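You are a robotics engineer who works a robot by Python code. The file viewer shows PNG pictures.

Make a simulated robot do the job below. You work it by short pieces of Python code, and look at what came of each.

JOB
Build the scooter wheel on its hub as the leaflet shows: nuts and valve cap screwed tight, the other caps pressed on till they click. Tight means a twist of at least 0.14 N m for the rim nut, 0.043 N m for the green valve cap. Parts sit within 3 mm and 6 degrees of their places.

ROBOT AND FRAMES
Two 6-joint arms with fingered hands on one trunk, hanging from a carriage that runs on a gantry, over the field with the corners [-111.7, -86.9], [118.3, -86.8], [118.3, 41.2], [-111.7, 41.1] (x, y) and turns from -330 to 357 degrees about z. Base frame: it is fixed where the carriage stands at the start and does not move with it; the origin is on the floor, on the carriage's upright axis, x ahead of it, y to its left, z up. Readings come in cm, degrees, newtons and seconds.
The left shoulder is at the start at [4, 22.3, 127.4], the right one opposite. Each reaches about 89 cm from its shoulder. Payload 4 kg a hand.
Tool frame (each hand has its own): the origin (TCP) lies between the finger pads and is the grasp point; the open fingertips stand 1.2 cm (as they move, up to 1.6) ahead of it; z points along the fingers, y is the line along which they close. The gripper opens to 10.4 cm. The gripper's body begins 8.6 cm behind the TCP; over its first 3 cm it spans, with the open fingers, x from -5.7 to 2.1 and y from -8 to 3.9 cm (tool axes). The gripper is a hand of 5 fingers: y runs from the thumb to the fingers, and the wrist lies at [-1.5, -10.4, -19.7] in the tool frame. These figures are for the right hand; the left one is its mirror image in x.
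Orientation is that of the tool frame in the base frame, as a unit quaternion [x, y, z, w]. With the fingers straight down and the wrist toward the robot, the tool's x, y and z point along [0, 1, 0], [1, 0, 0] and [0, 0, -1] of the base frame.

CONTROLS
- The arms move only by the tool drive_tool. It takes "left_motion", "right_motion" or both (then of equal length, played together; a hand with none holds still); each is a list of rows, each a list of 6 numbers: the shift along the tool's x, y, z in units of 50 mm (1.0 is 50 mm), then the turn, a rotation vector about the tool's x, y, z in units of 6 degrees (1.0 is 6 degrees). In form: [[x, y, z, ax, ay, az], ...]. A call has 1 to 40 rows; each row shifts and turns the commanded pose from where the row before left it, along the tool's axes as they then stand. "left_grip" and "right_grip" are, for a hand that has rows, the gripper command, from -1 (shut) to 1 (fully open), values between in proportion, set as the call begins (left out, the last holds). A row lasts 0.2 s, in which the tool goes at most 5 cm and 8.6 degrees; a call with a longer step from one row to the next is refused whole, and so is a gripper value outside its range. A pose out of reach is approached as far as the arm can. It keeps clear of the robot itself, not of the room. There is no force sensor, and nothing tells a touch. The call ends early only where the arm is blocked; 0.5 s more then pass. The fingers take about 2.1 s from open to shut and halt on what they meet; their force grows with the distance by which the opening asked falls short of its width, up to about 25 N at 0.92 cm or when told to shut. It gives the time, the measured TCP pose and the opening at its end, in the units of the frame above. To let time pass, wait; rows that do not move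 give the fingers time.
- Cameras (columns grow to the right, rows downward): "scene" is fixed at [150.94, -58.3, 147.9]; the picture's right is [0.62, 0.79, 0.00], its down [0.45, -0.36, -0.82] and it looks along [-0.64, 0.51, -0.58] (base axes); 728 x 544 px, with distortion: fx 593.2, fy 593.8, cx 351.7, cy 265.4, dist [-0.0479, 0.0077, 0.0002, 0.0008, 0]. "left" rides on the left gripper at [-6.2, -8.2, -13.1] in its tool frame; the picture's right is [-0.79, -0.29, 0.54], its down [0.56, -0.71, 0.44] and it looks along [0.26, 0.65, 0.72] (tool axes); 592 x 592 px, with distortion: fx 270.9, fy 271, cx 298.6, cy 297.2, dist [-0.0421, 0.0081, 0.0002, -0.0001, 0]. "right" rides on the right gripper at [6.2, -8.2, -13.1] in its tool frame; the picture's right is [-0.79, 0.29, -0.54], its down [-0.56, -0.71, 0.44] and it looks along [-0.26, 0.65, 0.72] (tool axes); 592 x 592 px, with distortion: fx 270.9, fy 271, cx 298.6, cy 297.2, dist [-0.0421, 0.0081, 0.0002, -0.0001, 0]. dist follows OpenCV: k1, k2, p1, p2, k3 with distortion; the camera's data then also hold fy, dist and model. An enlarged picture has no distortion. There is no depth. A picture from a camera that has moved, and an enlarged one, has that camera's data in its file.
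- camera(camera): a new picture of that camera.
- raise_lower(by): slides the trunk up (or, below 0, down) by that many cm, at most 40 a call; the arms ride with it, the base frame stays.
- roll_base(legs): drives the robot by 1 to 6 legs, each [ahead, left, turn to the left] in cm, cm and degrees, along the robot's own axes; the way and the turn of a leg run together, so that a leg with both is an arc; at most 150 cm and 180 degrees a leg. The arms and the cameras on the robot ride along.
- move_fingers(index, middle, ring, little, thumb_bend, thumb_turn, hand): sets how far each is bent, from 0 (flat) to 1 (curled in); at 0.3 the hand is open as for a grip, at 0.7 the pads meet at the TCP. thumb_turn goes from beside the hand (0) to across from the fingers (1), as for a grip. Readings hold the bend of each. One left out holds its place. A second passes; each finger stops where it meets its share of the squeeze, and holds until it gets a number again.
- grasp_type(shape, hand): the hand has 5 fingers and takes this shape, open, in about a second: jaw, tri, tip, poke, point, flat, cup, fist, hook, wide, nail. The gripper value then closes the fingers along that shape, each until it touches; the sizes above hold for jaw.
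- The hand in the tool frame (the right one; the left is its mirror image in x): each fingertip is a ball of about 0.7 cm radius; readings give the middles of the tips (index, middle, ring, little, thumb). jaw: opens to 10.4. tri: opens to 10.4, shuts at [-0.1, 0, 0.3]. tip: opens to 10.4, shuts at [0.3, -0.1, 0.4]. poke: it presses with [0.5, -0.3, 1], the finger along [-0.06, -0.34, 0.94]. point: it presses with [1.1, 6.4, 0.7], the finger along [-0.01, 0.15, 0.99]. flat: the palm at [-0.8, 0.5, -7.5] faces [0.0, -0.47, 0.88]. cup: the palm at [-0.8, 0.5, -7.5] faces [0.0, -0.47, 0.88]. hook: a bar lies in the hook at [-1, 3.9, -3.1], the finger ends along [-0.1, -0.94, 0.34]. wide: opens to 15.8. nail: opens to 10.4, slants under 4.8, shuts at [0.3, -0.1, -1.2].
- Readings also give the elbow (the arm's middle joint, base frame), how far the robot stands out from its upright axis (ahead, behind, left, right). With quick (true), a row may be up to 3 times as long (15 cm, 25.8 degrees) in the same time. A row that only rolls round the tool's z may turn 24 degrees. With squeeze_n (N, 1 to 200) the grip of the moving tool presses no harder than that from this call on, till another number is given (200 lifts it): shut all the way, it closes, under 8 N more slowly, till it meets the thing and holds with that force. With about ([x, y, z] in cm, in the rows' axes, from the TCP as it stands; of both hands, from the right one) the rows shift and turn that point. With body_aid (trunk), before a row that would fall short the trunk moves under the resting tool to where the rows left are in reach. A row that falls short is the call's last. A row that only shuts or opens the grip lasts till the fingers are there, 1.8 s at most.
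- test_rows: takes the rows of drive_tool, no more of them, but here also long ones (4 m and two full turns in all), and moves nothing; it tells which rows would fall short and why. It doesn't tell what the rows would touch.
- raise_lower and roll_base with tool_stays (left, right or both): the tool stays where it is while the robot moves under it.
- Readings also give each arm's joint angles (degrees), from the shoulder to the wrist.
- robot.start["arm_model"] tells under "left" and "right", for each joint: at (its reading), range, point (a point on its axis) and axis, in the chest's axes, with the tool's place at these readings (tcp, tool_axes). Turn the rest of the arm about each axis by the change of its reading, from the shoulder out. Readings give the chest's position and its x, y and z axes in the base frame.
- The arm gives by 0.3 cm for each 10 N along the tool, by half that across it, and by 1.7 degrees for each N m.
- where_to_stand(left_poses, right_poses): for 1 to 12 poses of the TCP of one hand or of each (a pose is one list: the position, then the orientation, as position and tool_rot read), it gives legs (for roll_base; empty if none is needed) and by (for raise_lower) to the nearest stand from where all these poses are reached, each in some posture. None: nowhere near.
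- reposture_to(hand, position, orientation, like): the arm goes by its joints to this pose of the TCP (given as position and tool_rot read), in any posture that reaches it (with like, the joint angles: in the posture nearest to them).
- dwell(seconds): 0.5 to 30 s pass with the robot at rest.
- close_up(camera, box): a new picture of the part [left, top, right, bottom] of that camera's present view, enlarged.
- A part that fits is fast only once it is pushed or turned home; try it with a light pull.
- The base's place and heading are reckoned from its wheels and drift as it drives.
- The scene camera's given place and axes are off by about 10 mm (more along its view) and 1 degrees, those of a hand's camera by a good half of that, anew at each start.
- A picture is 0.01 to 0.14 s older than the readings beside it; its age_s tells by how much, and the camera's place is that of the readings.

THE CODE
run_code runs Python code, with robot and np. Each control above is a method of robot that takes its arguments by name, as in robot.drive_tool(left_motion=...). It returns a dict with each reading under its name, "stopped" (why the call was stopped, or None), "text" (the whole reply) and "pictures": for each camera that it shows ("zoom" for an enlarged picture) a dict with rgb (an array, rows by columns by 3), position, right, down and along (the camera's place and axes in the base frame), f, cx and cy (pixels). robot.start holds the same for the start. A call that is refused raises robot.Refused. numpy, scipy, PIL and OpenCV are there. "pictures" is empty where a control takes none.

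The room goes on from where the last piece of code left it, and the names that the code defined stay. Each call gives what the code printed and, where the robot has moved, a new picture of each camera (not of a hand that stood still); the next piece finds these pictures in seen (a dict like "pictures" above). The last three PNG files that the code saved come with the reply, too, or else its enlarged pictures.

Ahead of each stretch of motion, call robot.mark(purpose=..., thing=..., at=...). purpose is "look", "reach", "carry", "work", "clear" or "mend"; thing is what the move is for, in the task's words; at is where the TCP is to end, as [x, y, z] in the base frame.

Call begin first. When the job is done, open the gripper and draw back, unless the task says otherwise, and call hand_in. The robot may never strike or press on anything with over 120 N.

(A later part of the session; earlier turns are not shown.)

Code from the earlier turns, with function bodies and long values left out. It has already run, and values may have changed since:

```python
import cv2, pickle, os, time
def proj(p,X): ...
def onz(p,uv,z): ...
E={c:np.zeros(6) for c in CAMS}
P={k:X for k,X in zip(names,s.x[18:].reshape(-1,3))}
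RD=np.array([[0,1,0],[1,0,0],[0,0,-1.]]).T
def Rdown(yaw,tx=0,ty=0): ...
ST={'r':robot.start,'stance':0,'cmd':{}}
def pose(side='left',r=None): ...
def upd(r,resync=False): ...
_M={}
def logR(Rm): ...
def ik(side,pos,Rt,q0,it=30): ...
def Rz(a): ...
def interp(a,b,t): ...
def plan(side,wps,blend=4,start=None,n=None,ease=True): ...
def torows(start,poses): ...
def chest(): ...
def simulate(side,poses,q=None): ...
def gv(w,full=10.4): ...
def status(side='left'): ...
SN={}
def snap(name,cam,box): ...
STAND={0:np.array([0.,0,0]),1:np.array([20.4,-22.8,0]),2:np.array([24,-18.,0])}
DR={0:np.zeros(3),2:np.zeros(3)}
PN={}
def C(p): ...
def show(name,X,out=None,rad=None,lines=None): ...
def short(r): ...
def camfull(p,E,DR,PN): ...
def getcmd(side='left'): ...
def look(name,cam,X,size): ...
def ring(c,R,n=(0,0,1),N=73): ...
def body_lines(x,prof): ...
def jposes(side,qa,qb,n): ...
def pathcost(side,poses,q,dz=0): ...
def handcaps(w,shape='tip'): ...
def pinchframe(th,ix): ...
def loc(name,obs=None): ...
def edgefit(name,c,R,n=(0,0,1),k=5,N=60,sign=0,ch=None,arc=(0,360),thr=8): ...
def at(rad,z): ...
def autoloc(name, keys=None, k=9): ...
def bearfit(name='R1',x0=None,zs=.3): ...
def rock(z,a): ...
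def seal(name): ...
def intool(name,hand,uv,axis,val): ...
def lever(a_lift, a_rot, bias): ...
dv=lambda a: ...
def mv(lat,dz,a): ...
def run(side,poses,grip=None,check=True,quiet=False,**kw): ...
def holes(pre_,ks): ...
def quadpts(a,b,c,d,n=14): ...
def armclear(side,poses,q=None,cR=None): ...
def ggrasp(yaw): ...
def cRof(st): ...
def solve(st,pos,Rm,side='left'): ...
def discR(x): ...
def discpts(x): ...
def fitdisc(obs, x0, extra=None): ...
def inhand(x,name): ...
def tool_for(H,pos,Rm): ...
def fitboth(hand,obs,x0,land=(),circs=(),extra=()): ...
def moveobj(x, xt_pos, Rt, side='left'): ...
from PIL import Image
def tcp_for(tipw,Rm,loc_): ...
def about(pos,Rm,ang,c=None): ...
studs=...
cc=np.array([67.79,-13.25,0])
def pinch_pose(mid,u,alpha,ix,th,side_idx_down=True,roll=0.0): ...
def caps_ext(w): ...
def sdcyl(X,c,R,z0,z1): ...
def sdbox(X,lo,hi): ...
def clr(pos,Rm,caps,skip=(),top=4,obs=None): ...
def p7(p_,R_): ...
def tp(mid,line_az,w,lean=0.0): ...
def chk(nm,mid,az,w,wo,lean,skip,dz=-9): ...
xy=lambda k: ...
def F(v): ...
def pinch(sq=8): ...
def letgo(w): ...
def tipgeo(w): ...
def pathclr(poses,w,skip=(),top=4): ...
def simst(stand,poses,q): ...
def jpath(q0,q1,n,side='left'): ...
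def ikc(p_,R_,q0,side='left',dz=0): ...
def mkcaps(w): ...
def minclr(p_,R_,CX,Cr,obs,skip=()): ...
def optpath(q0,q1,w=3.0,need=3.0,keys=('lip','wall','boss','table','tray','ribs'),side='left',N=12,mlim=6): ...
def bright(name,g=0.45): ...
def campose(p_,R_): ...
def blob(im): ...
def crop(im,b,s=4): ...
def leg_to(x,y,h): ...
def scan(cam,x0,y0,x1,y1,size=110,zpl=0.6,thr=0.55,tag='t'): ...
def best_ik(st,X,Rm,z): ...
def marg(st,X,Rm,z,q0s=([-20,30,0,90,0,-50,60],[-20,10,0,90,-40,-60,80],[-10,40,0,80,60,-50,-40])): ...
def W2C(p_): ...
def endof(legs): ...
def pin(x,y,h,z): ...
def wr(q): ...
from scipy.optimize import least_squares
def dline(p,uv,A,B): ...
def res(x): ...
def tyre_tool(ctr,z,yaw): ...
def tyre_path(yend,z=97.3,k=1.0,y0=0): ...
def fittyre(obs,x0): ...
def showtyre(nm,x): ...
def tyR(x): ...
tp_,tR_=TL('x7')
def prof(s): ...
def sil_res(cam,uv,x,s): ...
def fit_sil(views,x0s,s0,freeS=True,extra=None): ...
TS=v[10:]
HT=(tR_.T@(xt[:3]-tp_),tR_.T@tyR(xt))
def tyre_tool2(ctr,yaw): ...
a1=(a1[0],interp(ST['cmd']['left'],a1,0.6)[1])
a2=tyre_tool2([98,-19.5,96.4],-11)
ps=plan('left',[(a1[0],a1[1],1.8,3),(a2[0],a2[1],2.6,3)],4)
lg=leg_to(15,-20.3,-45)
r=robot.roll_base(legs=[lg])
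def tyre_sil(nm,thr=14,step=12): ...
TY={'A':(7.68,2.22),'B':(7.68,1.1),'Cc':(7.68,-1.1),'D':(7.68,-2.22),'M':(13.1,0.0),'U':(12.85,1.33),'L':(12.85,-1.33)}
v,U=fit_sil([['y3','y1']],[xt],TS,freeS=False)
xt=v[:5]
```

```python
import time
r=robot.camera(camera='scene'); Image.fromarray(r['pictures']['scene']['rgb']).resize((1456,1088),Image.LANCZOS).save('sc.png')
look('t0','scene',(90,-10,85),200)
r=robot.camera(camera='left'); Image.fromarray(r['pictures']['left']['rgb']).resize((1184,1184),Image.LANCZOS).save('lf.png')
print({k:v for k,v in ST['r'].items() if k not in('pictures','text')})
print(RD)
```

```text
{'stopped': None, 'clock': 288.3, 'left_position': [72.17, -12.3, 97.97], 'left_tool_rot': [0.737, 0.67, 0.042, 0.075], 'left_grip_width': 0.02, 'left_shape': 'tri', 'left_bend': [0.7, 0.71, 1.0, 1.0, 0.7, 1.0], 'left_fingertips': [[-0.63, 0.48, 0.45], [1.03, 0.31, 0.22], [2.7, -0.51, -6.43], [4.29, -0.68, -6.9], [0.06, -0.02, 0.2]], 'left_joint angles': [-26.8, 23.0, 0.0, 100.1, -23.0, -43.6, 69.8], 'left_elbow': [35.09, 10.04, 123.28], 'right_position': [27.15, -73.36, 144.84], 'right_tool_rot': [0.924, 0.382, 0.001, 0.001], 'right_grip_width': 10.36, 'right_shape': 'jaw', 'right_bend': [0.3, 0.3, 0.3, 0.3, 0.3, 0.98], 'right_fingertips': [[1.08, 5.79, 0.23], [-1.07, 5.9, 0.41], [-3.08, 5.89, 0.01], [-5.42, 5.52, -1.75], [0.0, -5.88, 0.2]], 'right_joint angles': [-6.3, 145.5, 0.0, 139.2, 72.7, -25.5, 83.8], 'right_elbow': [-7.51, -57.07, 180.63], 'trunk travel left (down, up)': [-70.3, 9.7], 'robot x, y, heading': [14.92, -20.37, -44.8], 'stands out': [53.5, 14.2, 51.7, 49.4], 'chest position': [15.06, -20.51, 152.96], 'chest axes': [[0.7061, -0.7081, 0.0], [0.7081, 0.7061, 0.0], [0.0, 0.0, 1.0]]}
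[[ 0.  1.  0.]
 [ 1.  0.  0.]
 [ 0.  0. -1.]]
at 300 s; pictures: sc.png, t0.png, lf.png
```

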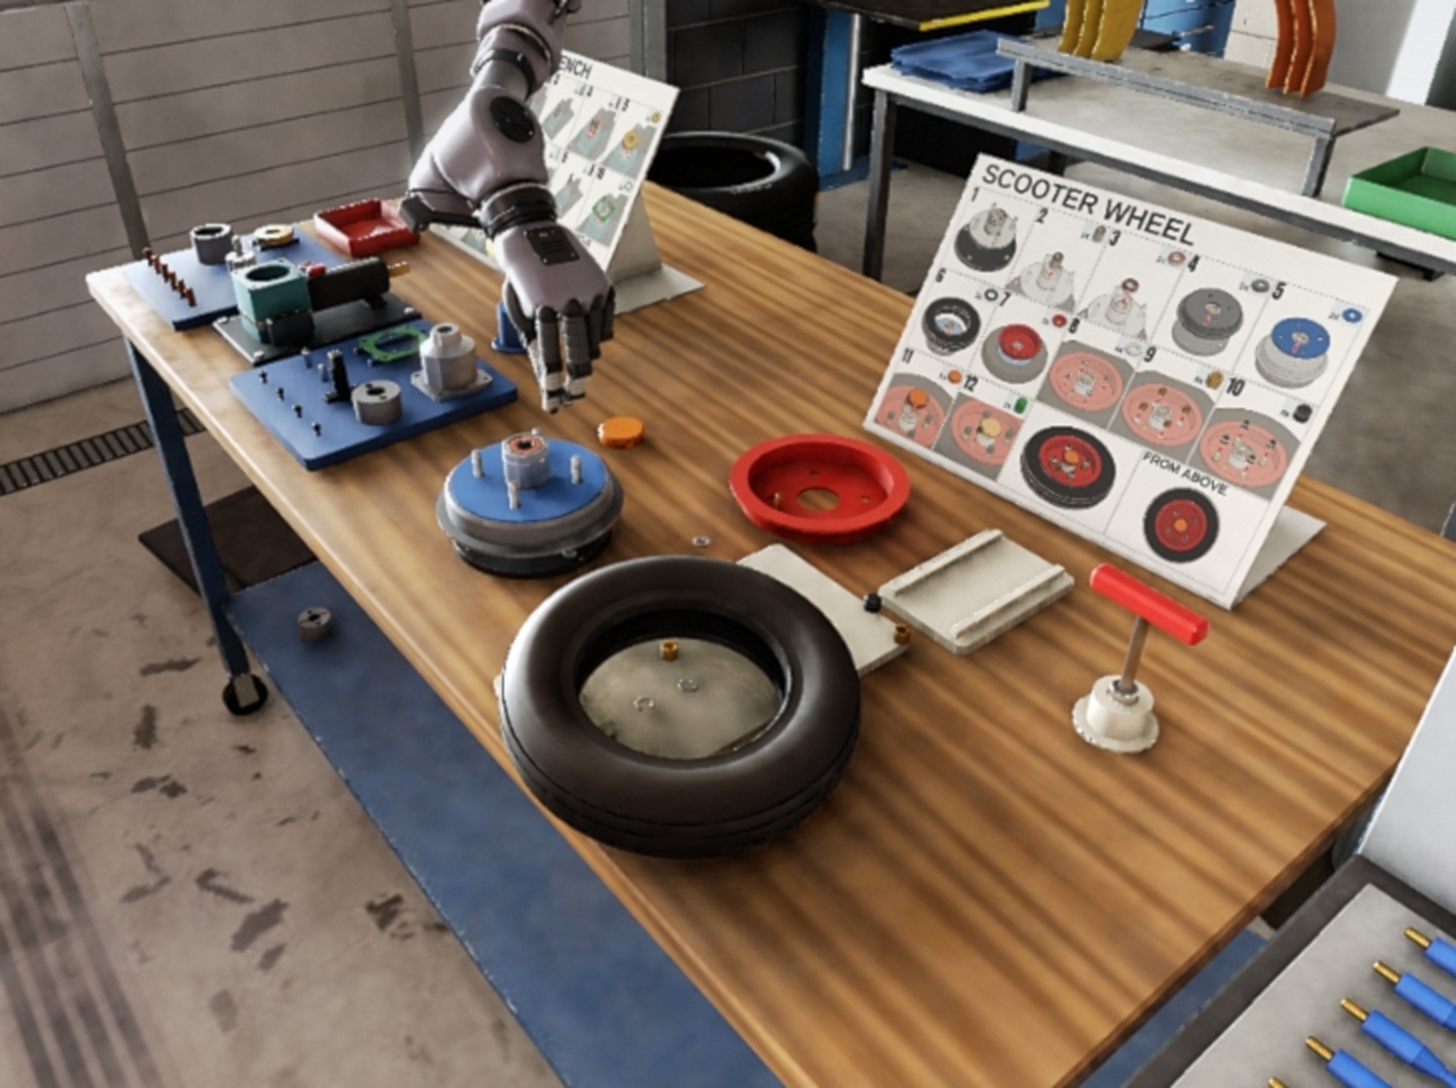

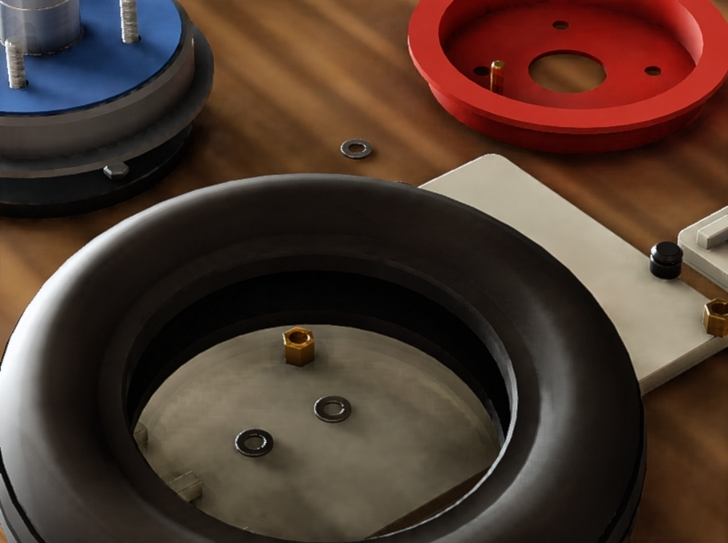

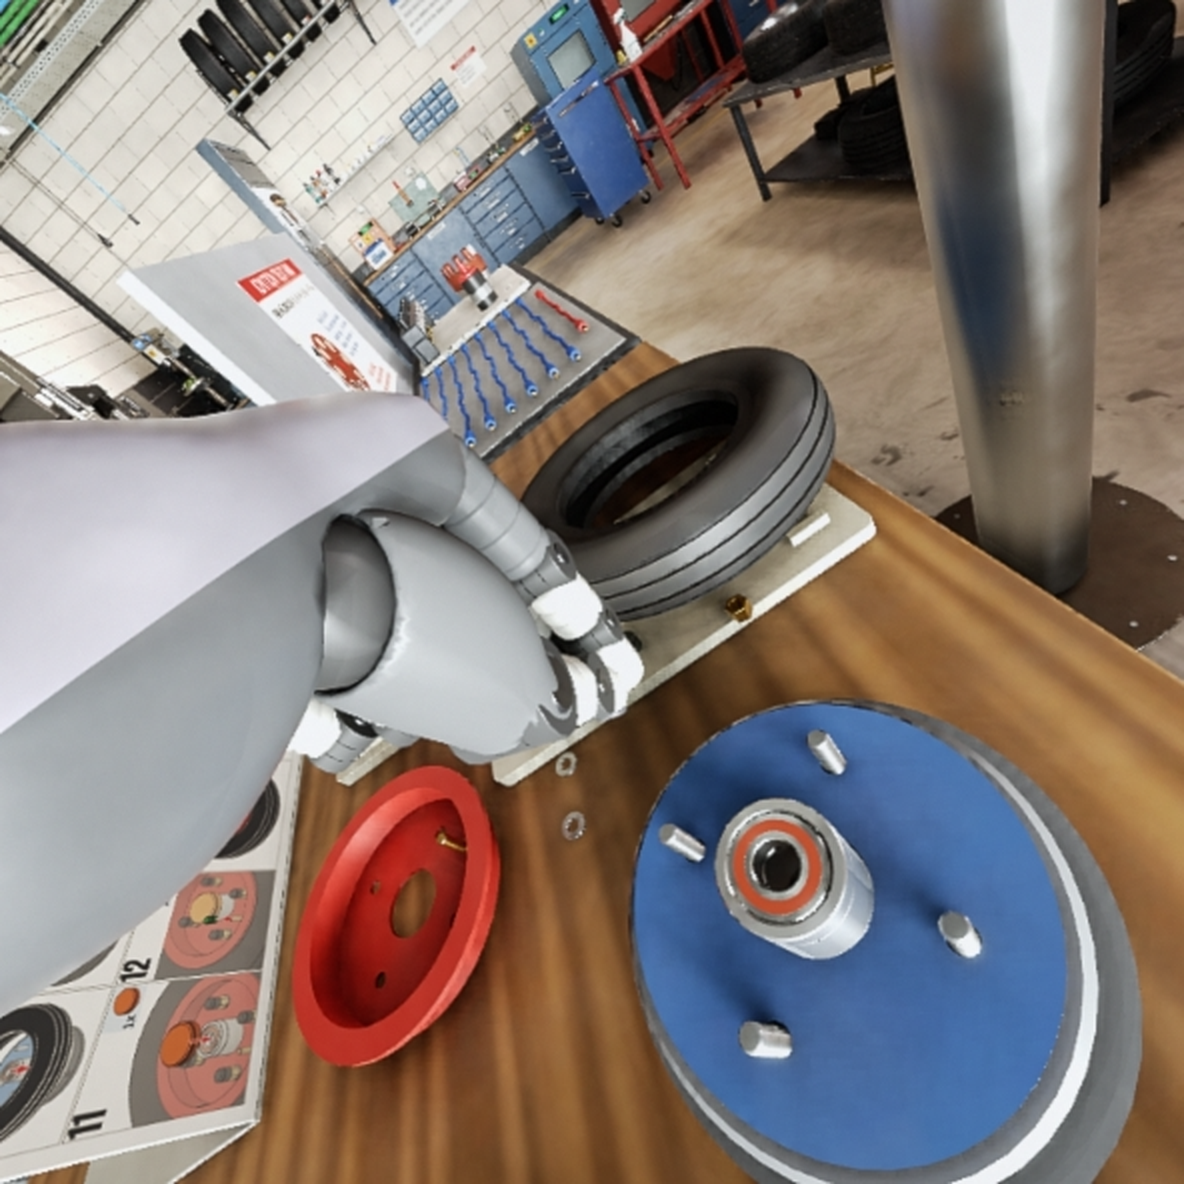

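```python
print(STAND,DR,xt,TS)
print(TY)
for D in (44,47,50,53):
  for dz in (-52,-56,-60,-64):
    out=[]
    for side,sg in (('left',1),('right',-1)):
        q,ok,m=ik(side,np.array([D,10.6*sg,dz]),Rdown(-90*sg),[20,-5,0,60,30,-80,-90])
        out.append((ok,q.round().astype(int).tolist(),round(m,1)))
    print(D,dz,out)
print(_M['left'][5],_M['right'][5])
```

```text
{0: array([0., 0., 0.]), 1: array([ 20.4, -22.8,   0. ]), 2: array([ 24., -18.,   0.]), 3: array([ 23.36, -17.87,   0.  ]), 4: array([ 30. , -19.6,   0. ]), 5: array([ 15. , -20.3,   0. ])} {0: array([-0.03, -0.17,  0.07]), 2: array([0., 0., 0.]), 4: array([-0.02, -0.09,  0.  ]), 5: array([0.03, 0.  , 0.  ])} [ 97.76 -18.6   86.45   0.82   6.12] [ 7.69  2.22 13.16  3.29 10.78  2.04]
{'A': (7.68, 2.22), 'B': (7.68, 1.1), 'Cc': (7.68, -1.1), 'D': (7.68, -2.22), 'M': (13.1, 0.0), 'U': (12.85, 1.33), 'L': (12.85, -1.33)}
44 -52 [(np.True_, [12, -10, 0, 91, 28, -100, -82], np.float64(13.3)), (np.True_, [12, -10, 0, 91, 28, -100, -82], np.float64(13.3))]
44 -56 [(np.True_, [12, -9, 0, 84, 28, -94, -86], np.float64(14.2)), (np.True_, [12, -9, 0, 84, 28, -94, -86], np.float64(14.2))]
44 -60 [(np.True_, [13, -8, 0, 75, 29, -87, -89], np.float64(15.1)), (np.True_, [13, -8, 0, 75, 29, -87, -89], np.float64(15.1))]
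44 -64 [(np.True_, [16, -7, 0, 64, 31, -80, -94], np.float64(15.9)), (np.True_, [16, -7, 0, 64, 31, -80, -94], np.float64(15.9))]
47 -52 [(np.True_, [17, -9, 0, 84, 29, -98, -82], np.float64(14.2)), (np.True_, [17, -9, 0, 84, 29, -98, -82], np.float64(14.2))]
47 -56 [(np.True_, [17, -8, 0, 76, 29, -92, -86], np.float64(15.0)), (np.True_, [17, -8, 0, 76, 29, -92, -86], np.float64(15.0))]
47 -60 [(np.True_, [19, -7, 0, 67, 30, -85, -90], np.float64(15.7)), (np.True_, [19, -7, 0, 67, 30, -85, -90], np.float64(15.7))]
47 -64 [(np.True_, [22, -7, 0, 54, 32, -77, -95], np.float64(16.5)), (np.True_, [22, -7, 0, 54, 32, -77, -95], np.float64(16.5))]
50 -52 [(np.True_, [22, -8, 0, 76, 30, -96, -83], np.float64(15.0)), (np.True_, [22, -8, 0, 76, 30, -96, -83], np.float64(15.0))]
50 -56 [(np.True_, [23, -7, 0, 68, 30, -89, -87], np.float64(15.7)), (np.True_, [23, -7, 0, 68, 30, -89, -87], np.float64(15.7))]
50 -60 [(np.True_, [26, -7, 0, 57, 31, -82, -92], np.float64(16.3)), (np.True_, [26, -7, 0, 57, 31, -82, -92], np.float64(16.3))]
50 -64 [(np.True_, [31, -6, 0, 40, 34, -72, -98], np.float64(17.1)), (np.True_, [31, -6, 0, 40, 34, -72, -98], np.float64(17.1))]
53 -52 [(np.True_, [28, -7, 0, 67, 31, -93, -84], np.float64(15.7)), (np.True_, [28, -7, 0, 67, 31, -93, -84], np.float64(15.7))]
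53 -56 [(np.True_, [30, -7, 0, 57, 31, -86, -89], np.float64(16.3)), (np.True_, [30, -7, 0, 57, 31, -86, -89], np.float64(16.3))]
53 -60 [(np.True_, [34, -6, 0, 43, 33, -77, -94], np.float64(16.9)), (np.True_, [34, -6, 0, 43, 33, -77, -94], np.float64(16.9))]
53 -64 [(np.False_, [41, -5, 0, 22, 36, -66, -102], np.float64(17.6)), (np.False_, [41, -5, 0, 23, 36, -66, -102], np.float64(17.6))]
[[ -66.  170.]
 [ -23.  147.]
 [   0.    0.]
 [   2.  144.]
 [-164.  164.]
 [-115.  115.]
 [-172.  172.]] [[ -66.  170.]
 [ -23.  147.]
 [   0.    0.]
 [   2.  144.]
 [-164.  164.]
 [-115.  115.]
 [-172.  172.]]
at 300 s; pictures: none, as the robot has not moved
```

```python
ST['cmd']['right']=getcmd('right'); print(ST['cmd']['right'],pose('right'))
def run2(PL,PR,gl=None,gr=None,check=True,quiet=False,**kw):
    assert len(PL)==len(PR)
    if check:
        for s_,P_ in (('left',PL),('right',PR)):
            s=simulate(s_,P_)
            if not s['ok']: raise RuntimeError('IK fails %s %s'%(s_,s))
        t=robot.test_rows(left_motion=torows(ST['cmd']['left'],PL[:40]),right_motion=torows(ST['cmd']['right'],PR[:40]))['text']
        if 'every row is in reach' not in t: raise RuntimeError(t)
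    for i in range(0,len(PL),40):
        a=dict(left_motion=torows(ST['cmd']['left'],PL[i:i+40]),right_motion=torows(ST['cmd']['right'],PR[i:i+40]))
        if i==0 and gl is not None: a['left_grip']=gl
        if i==0 and gr is not None: a['right_grip']=gr
        r=robot.drive_tool(**a,**kw); ST['cmd']['left']=PL[i:i+40][-1]; ST['cmd']['right']=PR[i:i+40][-1]; upd(r)
        if short(r): print('SHORT',short(r)); break
        if r.get('stopped'): break
    for s_ in ('left','right'):
        g=getcmd(s_);c_=ST['cmd'][s_];dp=g[0]-c_[0];dr=np.degrees(logR(g[1]@c_[1].T))
        if np.linalg.norm(dp)>0.15 or np.linalg.norm(dr)>0.25: print('cmd resync',s_,dp,dr);ST['cmd'][s_]=g
        if not quiet: status(s_)
    return r
def plan2(WL,WR,blend=4):
    n=max(len(plan('left',WL,blend)),len(plan('right',WR,blend)))
    return plan('left',WL,blend,n=n),plan('right',WR,blend,n=n)
def go2(WL,WR,gl=None,gr=None,blend=4,**kw): return run2(*plan2(WL,WR,blend),gl,gr,**kw)
def resync():
    for s_ in ('left','right'): ST['cmd'][s_]=getcmd(s_)
print(robot.where_to_stand(left_poses=[p7([112,-8,88],Rdown(-90))],right_poses=[p7([112,-29,88],Rdown(90))])['text'])
c,Rc=chest(); h0=np.degrees(np.arctan2(Rc[1,0],Rc[0,0])); print(c,h0)
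pL=c+Rc@[50,11,-52]; pR=c+Rc@[50,-11,-52]; RL=Rc@Rdown(-90); RR=Rc@Rdown(90); print(pL,pR)
P_=plan('left',[(pL+[6,12,1],Rc@Rdown(-50),4.5,8.3),(pL,RL,4.5,8.3)]); print(len(P_),simulate('left',P_),pathclr(P_,7.8),armclear('left',P_))
print(robot.test_rows(left_motion=torows(ST['cmd']['left'],P_))['text'][:600])
```

```text
(array([ 27.03, -73.36, 144.9 ]), array([[ 0.71,  0.71,  0.  ],
       [ 0.71, -0.71,  0.  ],
       [ 0.  ,  0.  , -1.  ]])) (array([ 27.15, -73.36, 144.84]), array([[ 0.71,  0.71,  0.  ],
       [ 0.71, -0.71, -0.  ],
       [ 0.  ,  0.  , -1.  ]]))
legs: [[45.0, 67.5, 0.0]]
by: -10.0
[ 15.06 -20.51 152.96] -45.08102919150786
[ 58.15 -48.15 100.96] [ 42.58 -63.68 100.96]
17 {'ok': True, 'margin': np.float64(15.5), 'jump': np.float64(13.1), 'elbow_z': 119, 'q': array([ 22.,  -8.,   0.,  76.,  30., -96., -83.])} [(4.71, 'boss', 'th'), (6.56, 'studb', 'th'), (6.65, 'studa', 'th'), (7.08, 'studc', 'th')] {'leaf1': 39.7, 'leaf2': 17.6, 'yellow': 17.9, 'silver': 21.2, 'T': 43.9, 'low': 103.2}
every row is in reach
left fingertips at the last pose, as now bent (base frame): [[57.3, -48.1, 100.5], [58.6, -49.1, 100.7], [60.4, -49.7, 107.4], [61.7, -50.7, 108.0], [58.1, -48.3, 100.8]]
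at 305 s; pictures: scene
```

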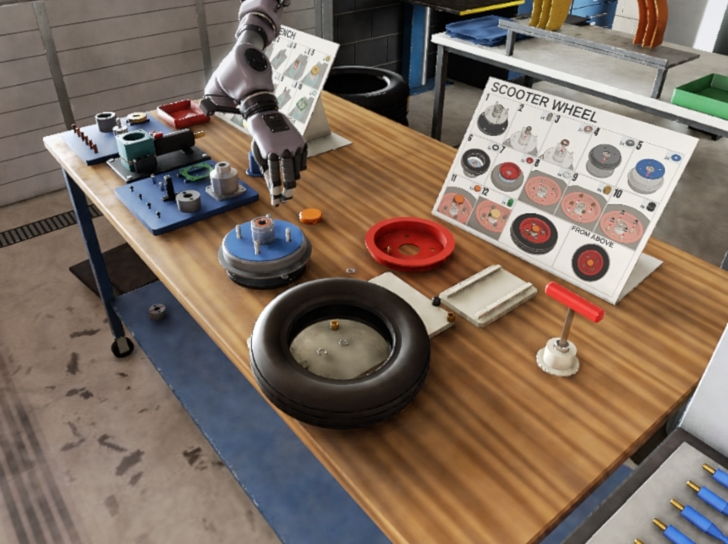

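```python
robot.mark(purpose='reach',thing='tyre',at=[97.8,-29.2,88])
pp=p7(pR,RR)
r=upd(robot.reposture_to(hand='right',position=pp[:3],orientation=pp[3:],like=[22,-8,0,76,30,-96,-83])); resync(); status('right'); print(r['text'][:300])
r=upd(robot.grasp_type(shape='tri',hand='right')); resync()
c,Rc=chest(); print(c)
pL=c+Rc@[50,11,-52]; pR=c+Rc@[50,-11,-52]
robot.mark(purpose='reach',thing='tyre',at=[97.8,-8.0,88])
r=go2([(pL+[6,12,1],Rc@Rdown(-50),4.5,8.3),(pL,RL,4.5,8.3)],[(pR,RR,1)],gv(7.8),gv(7.8))
print(r['left_fingertips'],r['right_fingertips'],r['stands out'])
```

```text
right t 311.6 pos [ 42.62 -63.78 100.86] yaw 45.0 dev [ 0.04 -0.1  -0.14] rot dev [-0.06  0.15  0.05] w 10.36 q [ 23.  -8.   0.  76.  30. -96. -84.] chest z 153.19
clock: 311.6
left_position: [72.16, -12.3, 97.97]
left_tool_rot: [0.737, 0.67, 0.042, 0.075]
left_grip_width: 0.02
left_shape: tri
left_bend: [0.7, 0.71, 1.0, 1.0, 0.7, 1.0]
left_fingertips: [[-0.63, 0.48, 0.45], [1.03, 0.31, 0.22], [2.7, -0.51, -6.43], [4.27, -0.69, -7.09], [0.1, 0.12, 0.13]]
left_
[ 15.03 -20.51 153.19]
left t 326.0 pos [ 57.96 -48.14 101.2 ] yaw -135.4 dev [-0.17  0.01  0.01] rot dev [-0.17  0.19 -0.35] w 7.78 q [ 22.  -8.   0.  76.  30. -96. -84.] chest z 153.19
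cmd resync right [ 0.01 -0.   -0.17] [0. 0. 0.]
right t 326.0 pos [ 42.6  -63.78 100.86] yaw 44.8 dev [ 0.04 -0.1  -0.16] rot dev [ 0.04  0.11 -0.1 ] w 7.69 q [ 23.  -8.   0.  76.  30. -96. -83.] chest z 153.19
[[-0.93, 4.64, 0.45], [1.01, 4.65, 0.43], [2.64, -0.68, -5.5], [4.21, -1.05, -6.2], [0.0, -4.7, 0.3]] [[1.08, 4.6, 0.43], [-1.04, 4.63, 0.43], [-2.56, -0.65, -5.52], [-4.25, -1.04, -6.2], [0.0, -4.73, 0.38]] [56.3, 9.4, 28.5, 28.5]
at 326 s; pictures: scene, right, left
```

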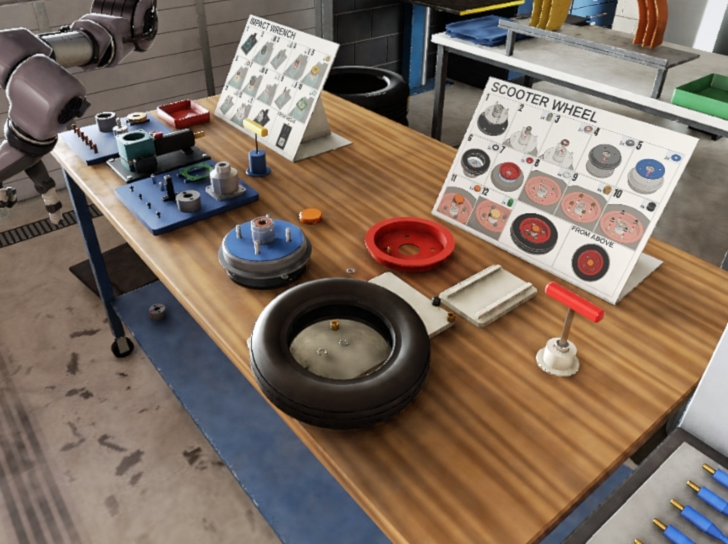

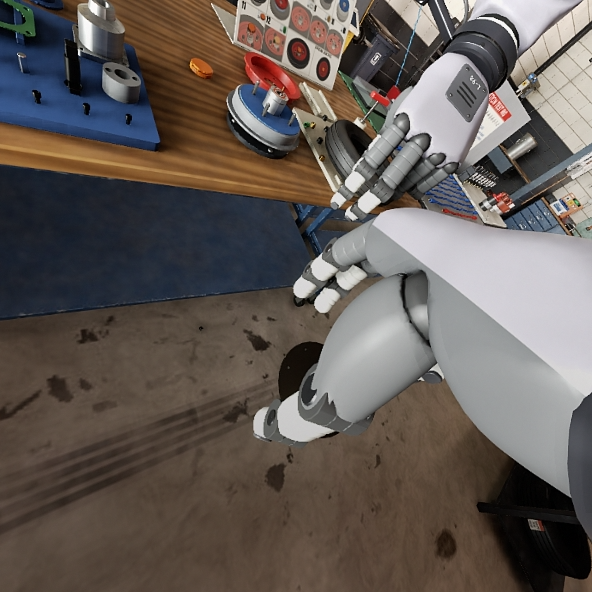

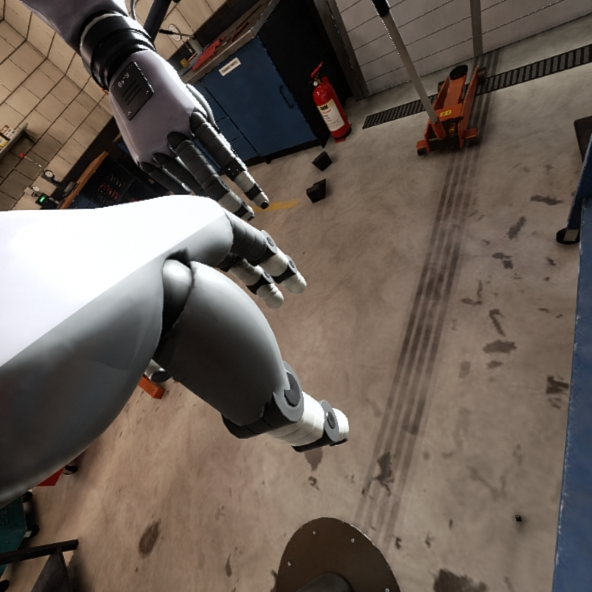

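```python
print(E,PN)
snap('r_a','right',[150,0,450,220]); snap('r_a2','right',[120,250,300,400])
c,Rc=chest(); h0=np.degrees(np.arctan2(Rc[1,0],Rc[0,0]))
def legs_via(pts):
    c,Rc=chest(); h=np.degrees(np.arctan2(Rc[1,0],Rc[0,0])); p=c*[1,1,0]; L=[]
    for x,y,hh in pts:
        th=hh-h; d=np.array([x,y,0])-p; s=np.sinc(np.radians(th)/2/np.pi); v=Rz(h+th/2).T@d/s; L.append([float(v[0]),float(v[1]),float(th)]); p=np.array([x,y,0.]); h=hh
    return L
L=legs_via([(31,-18.6,-22.5),(47.9,-18.6,0)]); print(L,endof(L))
robot.mark(purpose='reach',thing='tyre',at=[97.8,-8.0,96])
r=upd(robot.roll_base(legs=L)); print(r['robot x, y, heading'],r['chest position'])
ST['stance']=6; STAND[6]=np.array([47.9,-18.6,0]); DR[6]=np.array([0.,0,0])
if not r['stopped']:
    r=upd(robot.raise_lower(by=-6))
resync(); status('left'); status('right')
```

```text
{'scene': array([-0.22,  0.22,  2.77,  0.03,  0.1 , -0.07]), 'left': array([-0.38,  0.62,  0.48, -0.1 ,  0.16, -0.69]), 'right': array([ 0.16,  0.25, -0.15, -0.19, -0.18,  0.42])} {('left', 0): array([ 0.  ,  0.  ,  0.04, -0.01, -0.03,  0.03]), ('left', 15.1): array([-0.03,  0.  ,  0.  , -0.  ,  0.01, -0.01]), ('right', 0): array([-0.  , -0.  ,  0.  ,  0.02,  0.01, -0.01]), ('left', 17.3): array([ 0.06, -0.03, -0.03, -0.05,  0.09, -0.07]), ('left', 21.3): array([ 0.01,  0.14, -0.06, -0.02, -0.06,  0.04]), ('left', 26.2): array([ 0.03,  0.04,  0.  ,  0.02, -0.01,  0.01]), ('left', 31.1): array([0.02, 0.04, 0.04, 0.01, 0.01, 0.03]), ('left', 39.6): array([-0.01, -0.02, -0.04,  0.02,  0.01, -0.06]), ('left', 41.4): array([-0.02, -0.05, -0.01,  0.02, -0.01, -0.02]), ('left', 46.0): array([-0.01, -0.05, -0.  , -0.02,  0.01, -0.03]), ('left', 51.6): array([ 0.02,  0.06,  0.03,  0.02,  0.03, -0.  ]), ('left', 62.9): array([ 0.02, -0.01,  0.02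, -0.01, -0.04,  0.02]), ('left', 67.5): array([-0.01,  0.03,  0.04, -0.02, -0.01,  0.02]), ('left', 75.6): array([-0.01,  0.01, -0.02,  0.02,  0.01,  0.04]), ('left', 86.1): array([-0.06, -0.05,  0.  , -0.02,  0.  ,  0.  ]), ('left', 89.7): array([ 0.01,  0.02,  0.05, -0.01, -0.01,  0.02]), ('left', 99.7): array([-0.08, -0.05, -0.04, -0.02, -0.  , -0.02]), ('left', 109.5): array([ 0.08,  0.01,  0.03, -0.03, -0.05, -0.05]), ('left', 121.1): array([-0.01, -0.03, -0.06, -0.01, -0.  , -0.  ]), ('left', 129.3): array([-0.02, -0.02, -0.12,  0.01, -0.05, -0.04]), ('left', 263.9): array([ 0.08,  0.11,  0.02,  0.02, -0.01,  0.01])}
[[12.298465122941439, 10.541942808816986, 22.57292628159456], [16.682257036439903, 3.3183072403542186, 22.5]] (array([ 47.9, -18.6]), 0)
[47.48, -18.13, 0.4] [47.59, -18.29, 153.18]
left t 330.3 pos [97.7  -6.89 95.24] yaw -89.5 dev [0.07 0.09 0.03] rot dev [-0.   -0.05  0.08] w 7.78 q [ 23.  -8.   0.  76.  30. -96. -83.] chest z 147.27
right t 330.3 pos [ 97.9  -28.94  95.07] yaw 90.6 dev [ 0.09 -0.03  0.07] rot dev [-0.03  0.04  0.13] w 7.69 q [ 23.  -8.   0.  76.  30. -96. -83.] chest z 147.27
at 330 s; pictures: scene, right, left, r_a.png, r_a2.png
```

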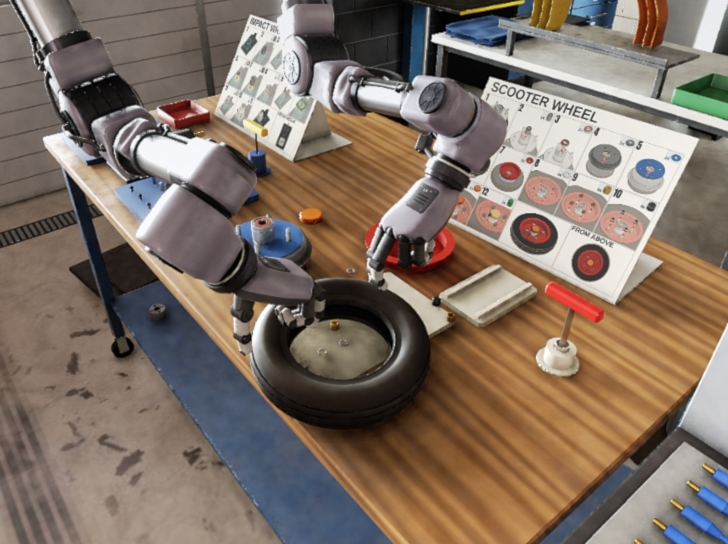

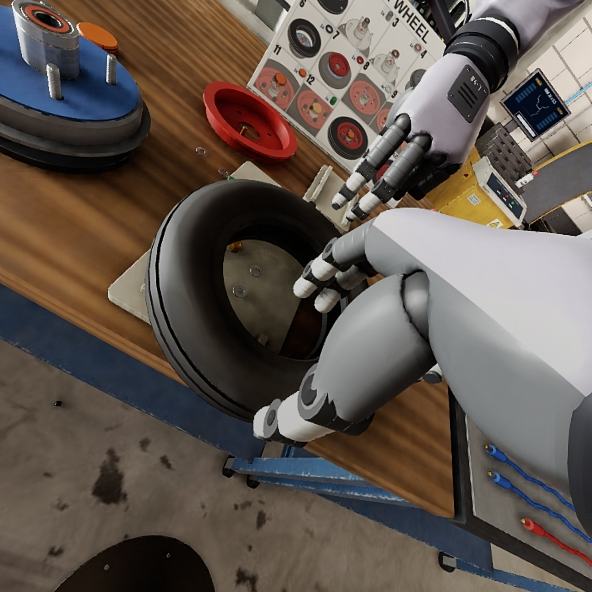

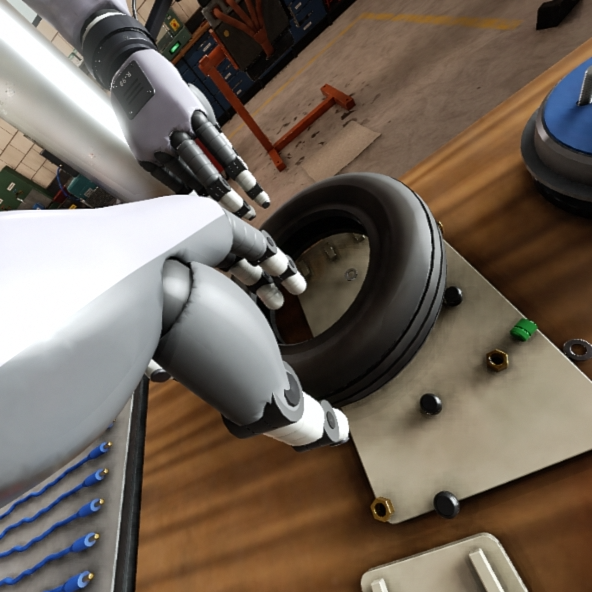

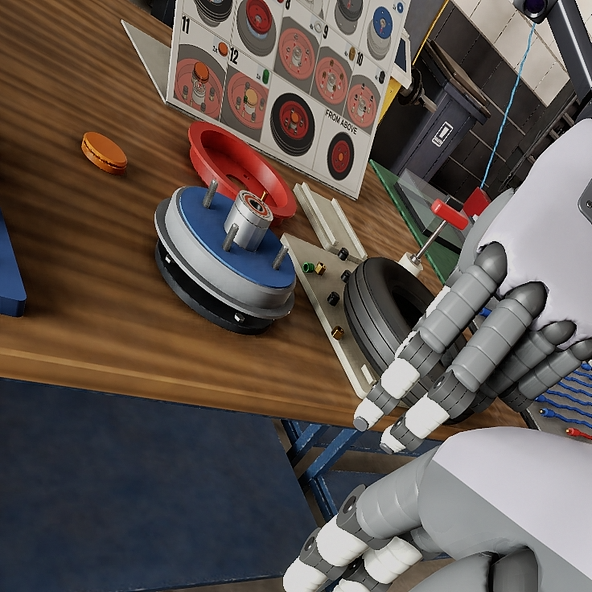

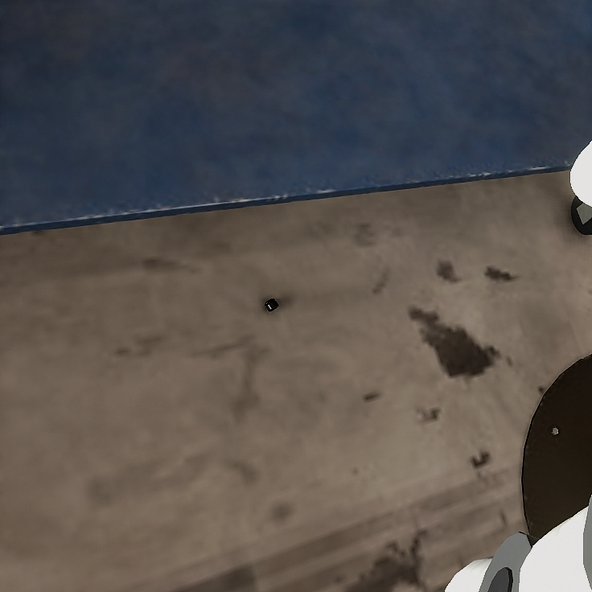

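```python
snap('tl','left',[230,150,480,420]); snap('tr','right',[120,160,390,430])
showtyre('tl',xt); showtyre('tr',xt)
snap('hr','right',[0,0,170,170]); show('hr',[np.r_[s[:2],90.56] for s in (studs.values() if isinstance(studs,dict) else studs)],lines=[ring(np.r_[cc[:2],91.62],2,np.array([0,0,1.])),ring(np.r_[cc[:2],85.65],8.6,np.array([0,0,1.]))],out='hro')
```

```text
at 330 s; pictures: tro.png, hr.png, hro.png
```

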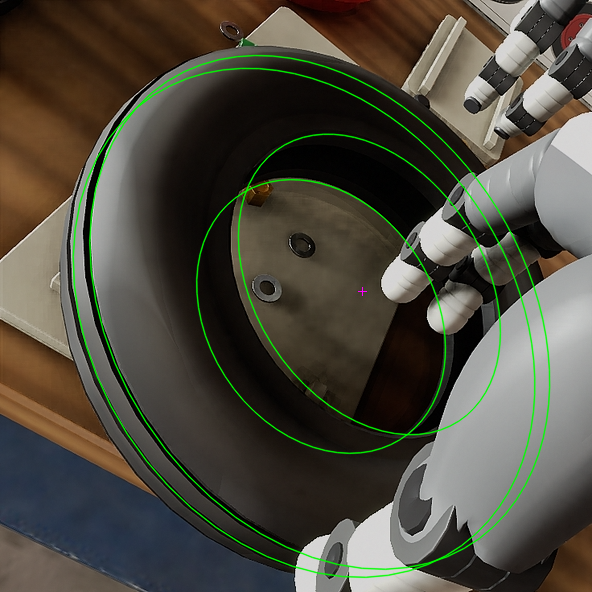

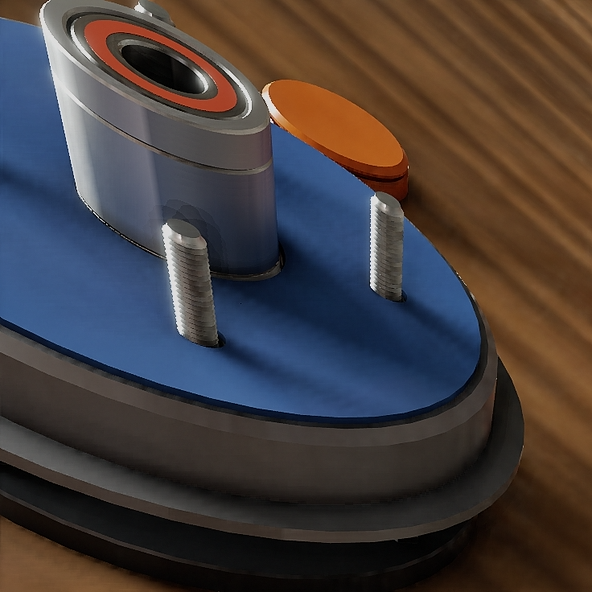

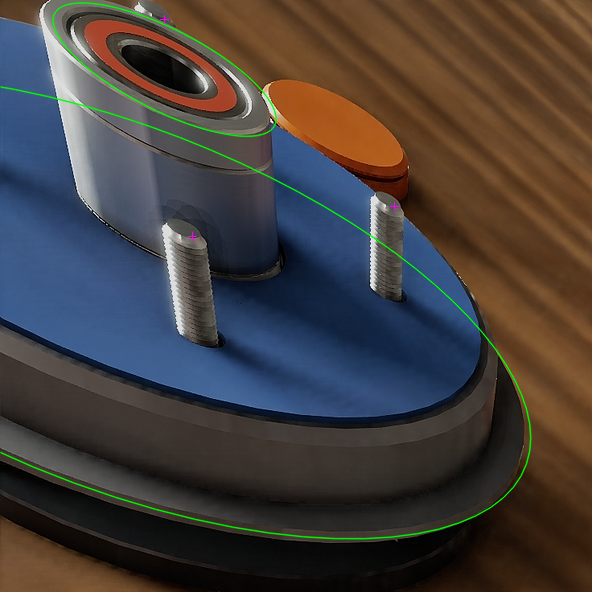

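```python
print({k:np.round(v,2).tolist() for k,v in P.items()})
snap('l1','left',[400,260,592,452]); snap('l2','left',[350,400,542,592]); snap('l3','left',[472,30,592,150])
```

```text
{'stud_a': [64.56, -16.47, 90.57], 'stud_b': [64.56, -10.01, 90.58], 'stud_c': [71.03, -10.01, 90.56], 'stud_d': [71.01, -16.5, 90.55], 'boss': [67.77, -13.27, 91.62], 'spacer_top': [79.88, -19.84, 84.54], 'green_top': [79.18, -15.68, 83.36], 'cap1_top': [72.15, -23.15, 83.22], 'cap2_top': [73.85, -2.73, 83.24], 'wash1': [78.88, -6.64, 82.17], 'wash2': [83.07, -2.45, 82.18], 'wash3': [94.45, -15.38, 83.15], 'wash4': [94.07, -19.25, 83.15], 'nut1': [74.77, -9.19, 83.12], 'nut2': [84.32, -17.51, 84.18], 'nut3': [90.71, -14.39, 84.19], 'nut4': [100.82, 1.61, 84.18], 'cap4': [96.34, 2.69, 84.23], 'valve': [81.08, 5.68, 85.41], 'bluec': [99.79, 12.21, 84.08], 'redc': [80.45, 11.29, 82.31], 'g1': [49.18, 18.92, 84.57], 'g2': [55.55, 20.16, 84.57], 'g3': [56.79, 13.78, 84.57], 'g4': [50.42, 12.54, 84.57], 'r1': [76.82, 14.17, 82.34], 'r2': [83.26, 14.94, 82.34], 'r4': [77.58, 7.73, 82.34], 'b1': [96.47, 15.5, 84.06], 'b2': [102.99, 15.55, 84.06], 'b3': [103.03, 9.0, 84.06], 'b4': [96.45, 9.02, 84.06], 'bolt1': [67.82, -6.85, 83.35], 'bolt2': [67.79, -19.63, 83.34], 'bolt3': [74.15, -13.24, 83.34], 'cap3': [74.27, -16.03, 84.24], 'spacer2': [72.75, -26.06, 84.52], 'bear': [70.1, -10.24, 83.87]}
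at 330 s; pictures: l1.png, l2.png, l3.png
```

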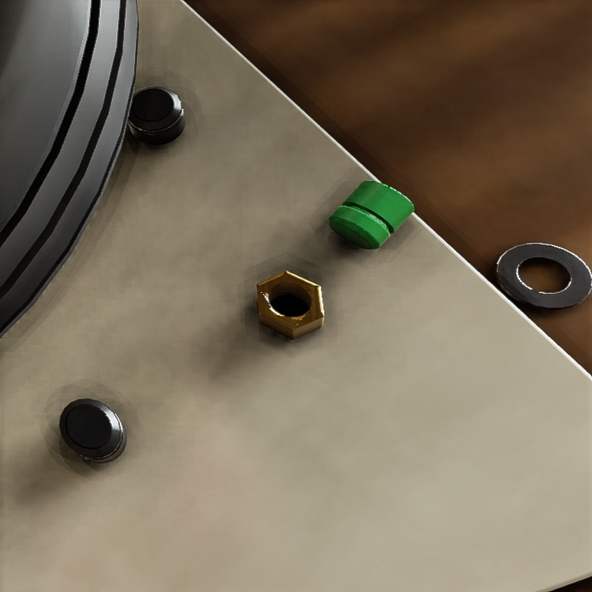

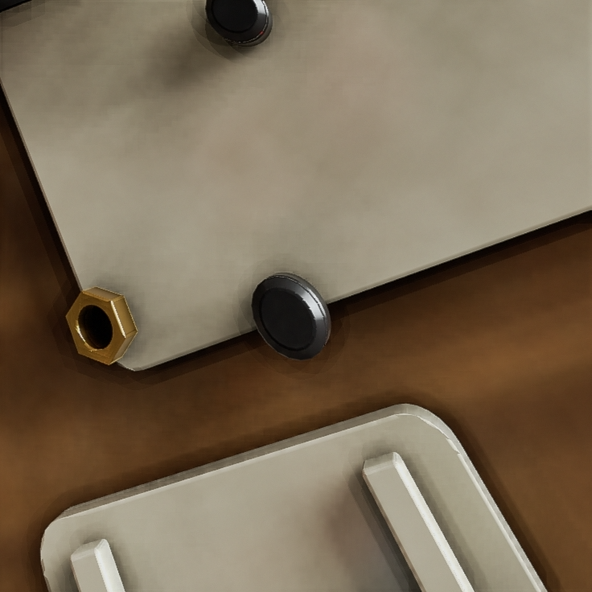

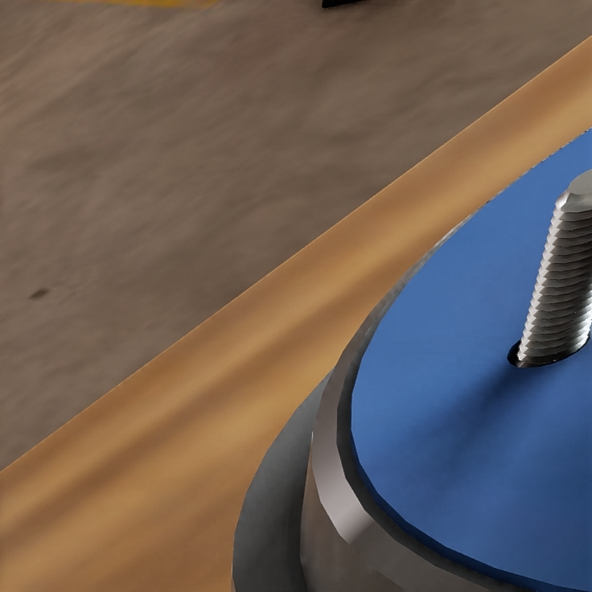

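```python
for nm,uv,k in [('l1',(544,273),'wash2'),('l2',(95,328),'nut4'),('l2',(287,319),'cap4'),('l3',(586,184),'stud_d'),('hr',(183,230),'stud_d'),('hr',(385,199),'stud_c'),('hr',(151,7),'stud_b'),('tr',(302,244),'wash3'),('tr',(267,288),'wash4'),('tr',(231,31),'wash2')]:
    print(nm,k,uv,proj(C(SN[nm]),P[k])[0].round(1),(onz(C(SN[nm]),uv,P[k][2])-P[k]).round(2))
for nm,uv,z in [('l1',(156,104),84.25),('l1',(87,425),84.25),('l1',(291,300),84.2),('l1',(372,212),83.67)]: print(onz(C(SN[nm]),uv,z))
look('l4','left',P['wash4'],100); show('l4',[P['wash4']]); look('r4','right',P['valve'],130); show('r4',[P['valve'],P['wash2'],np.array([78.87,-1.8,82.2]),P['r2'],P['r1']]); showtyre('tl',xt)
```

```text
l1 wash2 (544, 273) [548.  271.8] [ 0.08 -0.01  0.  ]
l2 nut4 (95, 328) [ 96.5 322.7] [0.09 0.08 0.  ]
l2 cap4 (287, 319) [294.6 315.2] [0.19 0.02 0.  ]
l3 stud_d (586, 184) [601.8 173.9] [ 0.2  -0.02  0.  ]
hr stud_d (183, 230) [191.7 235.2] [-0.17 -0.04  0.  ]
hr stud_c (385, 199) [393.8 206.1] [-0.26 -0.    0.  ]
hr stud_b (151, 7) [163.8  17.9] [-0.35  0.02  0.  ]
tr wash3 (302, 244) [305.2 244.8] [-0.17 -0.09  0.  ]
tr wash4 (267, 288) [270.3 288.1] [-0.14 -0.11  0.  ]
tr wash2 (231, 31) [234.6  31.2] [-0.16 -0.23  0.  ]
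[ 87.38 -10.18  84.25]
[93.99 -3.32 84.25]
[88.15 -3.88 84.2 ]
[85.24 -4.99 83.67]
at 330 s; pictures: l4.png, r4.png, tlo.png
```

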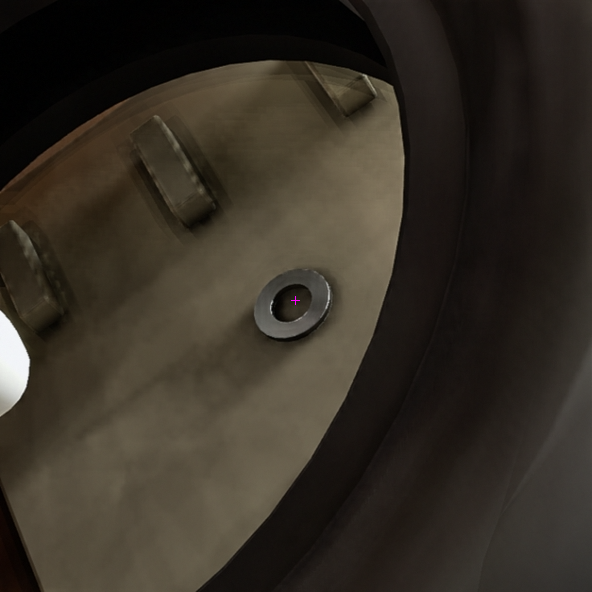

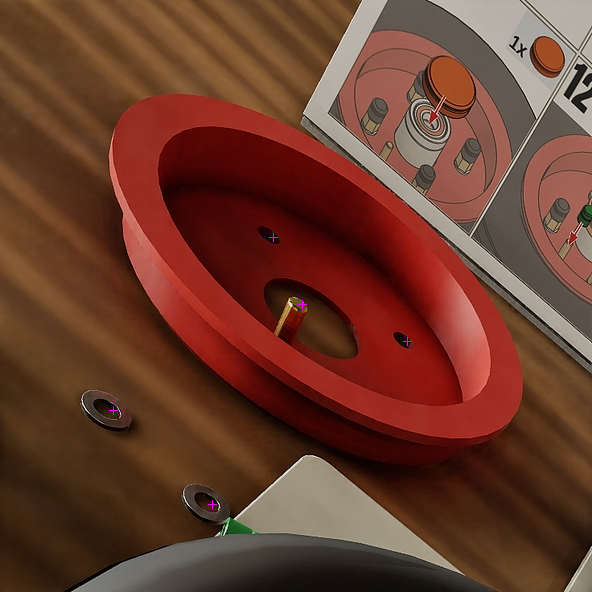

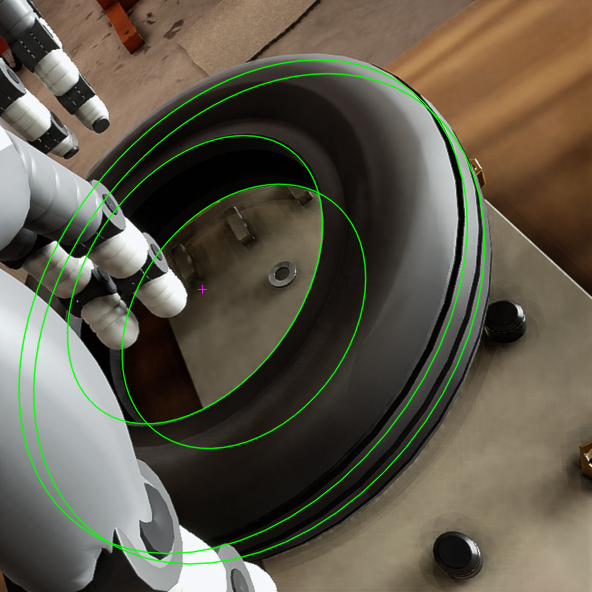

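```python
DR[6]=np.array([-0.08,0.0,0.])
P['wash1']=np.array([78.87,-1.8,82.18])
snap('r5','right',[0,0,100,100])
look('r6','right',[73.4,-30.5,0.7],60)
obsR=[('hr',(183,230),P['stud_d']),('hr',(385,199),P['stud_c']),('hr',(151,7),P['stud_b']),('hr',(163,67),P['boss']),('tr',(302,244),P['wash3']),('tr',(267,288),P['wash4']),('r4',(206,503),P['wash2']),('r4',(106,409),P['wash1']),('r4',(297,302),P['valve']),('r4',(268,235),P['r1']),('r4',(403,340),P['r2']),
 ('r_a',(213,183),P['stud_b']),('r_a',(235,226),P['stud_a']),('r_a',(286,249),P['stud_d']),('r_a',(255,206),P['boss'])]
E0=E['right'].copy(); keys=list({SN[n]['key'] for n,_,_ in obsR})
def res(v):
    EE=dict(E); EE['right']=v[:6]; PP={k:v[6+6*i:12+6*i] for i,k in enumerate(keys)}
    r=[(proj(camfull(SN[n],EE,DR,PP),X)[0]-uv)/1.2 for n,uv,X in obsR]
    return np.r_[np.concatenate(r),(v[:6]-E0)/np.array([.4]*3+[.5]*3),v[6:]/np.tile([.06]*3+[.1]*3,len(keys))]
s=least_squares(res,np.r_[E0,np.zeros(6*len(keys))],loss='soft_l1'); print(s.x.round(2)); print((s.fun[:2*len(obsR)]*1.2).round(1).reshape(-1,2).tolist())
show('r_a',[P[k] for k in ('stud_a','stud_b','stud_d','boss')],out='r_ao')
```

```text
[ 0.25  0.25 -0.1  -0.12  0.01  0.3   0.03 -0.   -0.02 -0.05 -0.04 -0.08 -0.02  0.02  0.02  0.07 -0.01  0.08]
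[[-0.7, -0.5], [1.9, 2.4], [3.7, 3.5], [-3.6, -4.2], [0.1, 0.9], [-0.1, 0.3], [0.4, -0.4], [0.3, -0.7], [-0.0, 0.7], [-0.2, -0.4], [-1.0, -0.1], [1.2, -0.3], [-0.3, 0.1], [-1.4, -1.4], [-0.1, -0.0]]
at 330 s; pictures: r5.png, r6.png, r_ao.png
```

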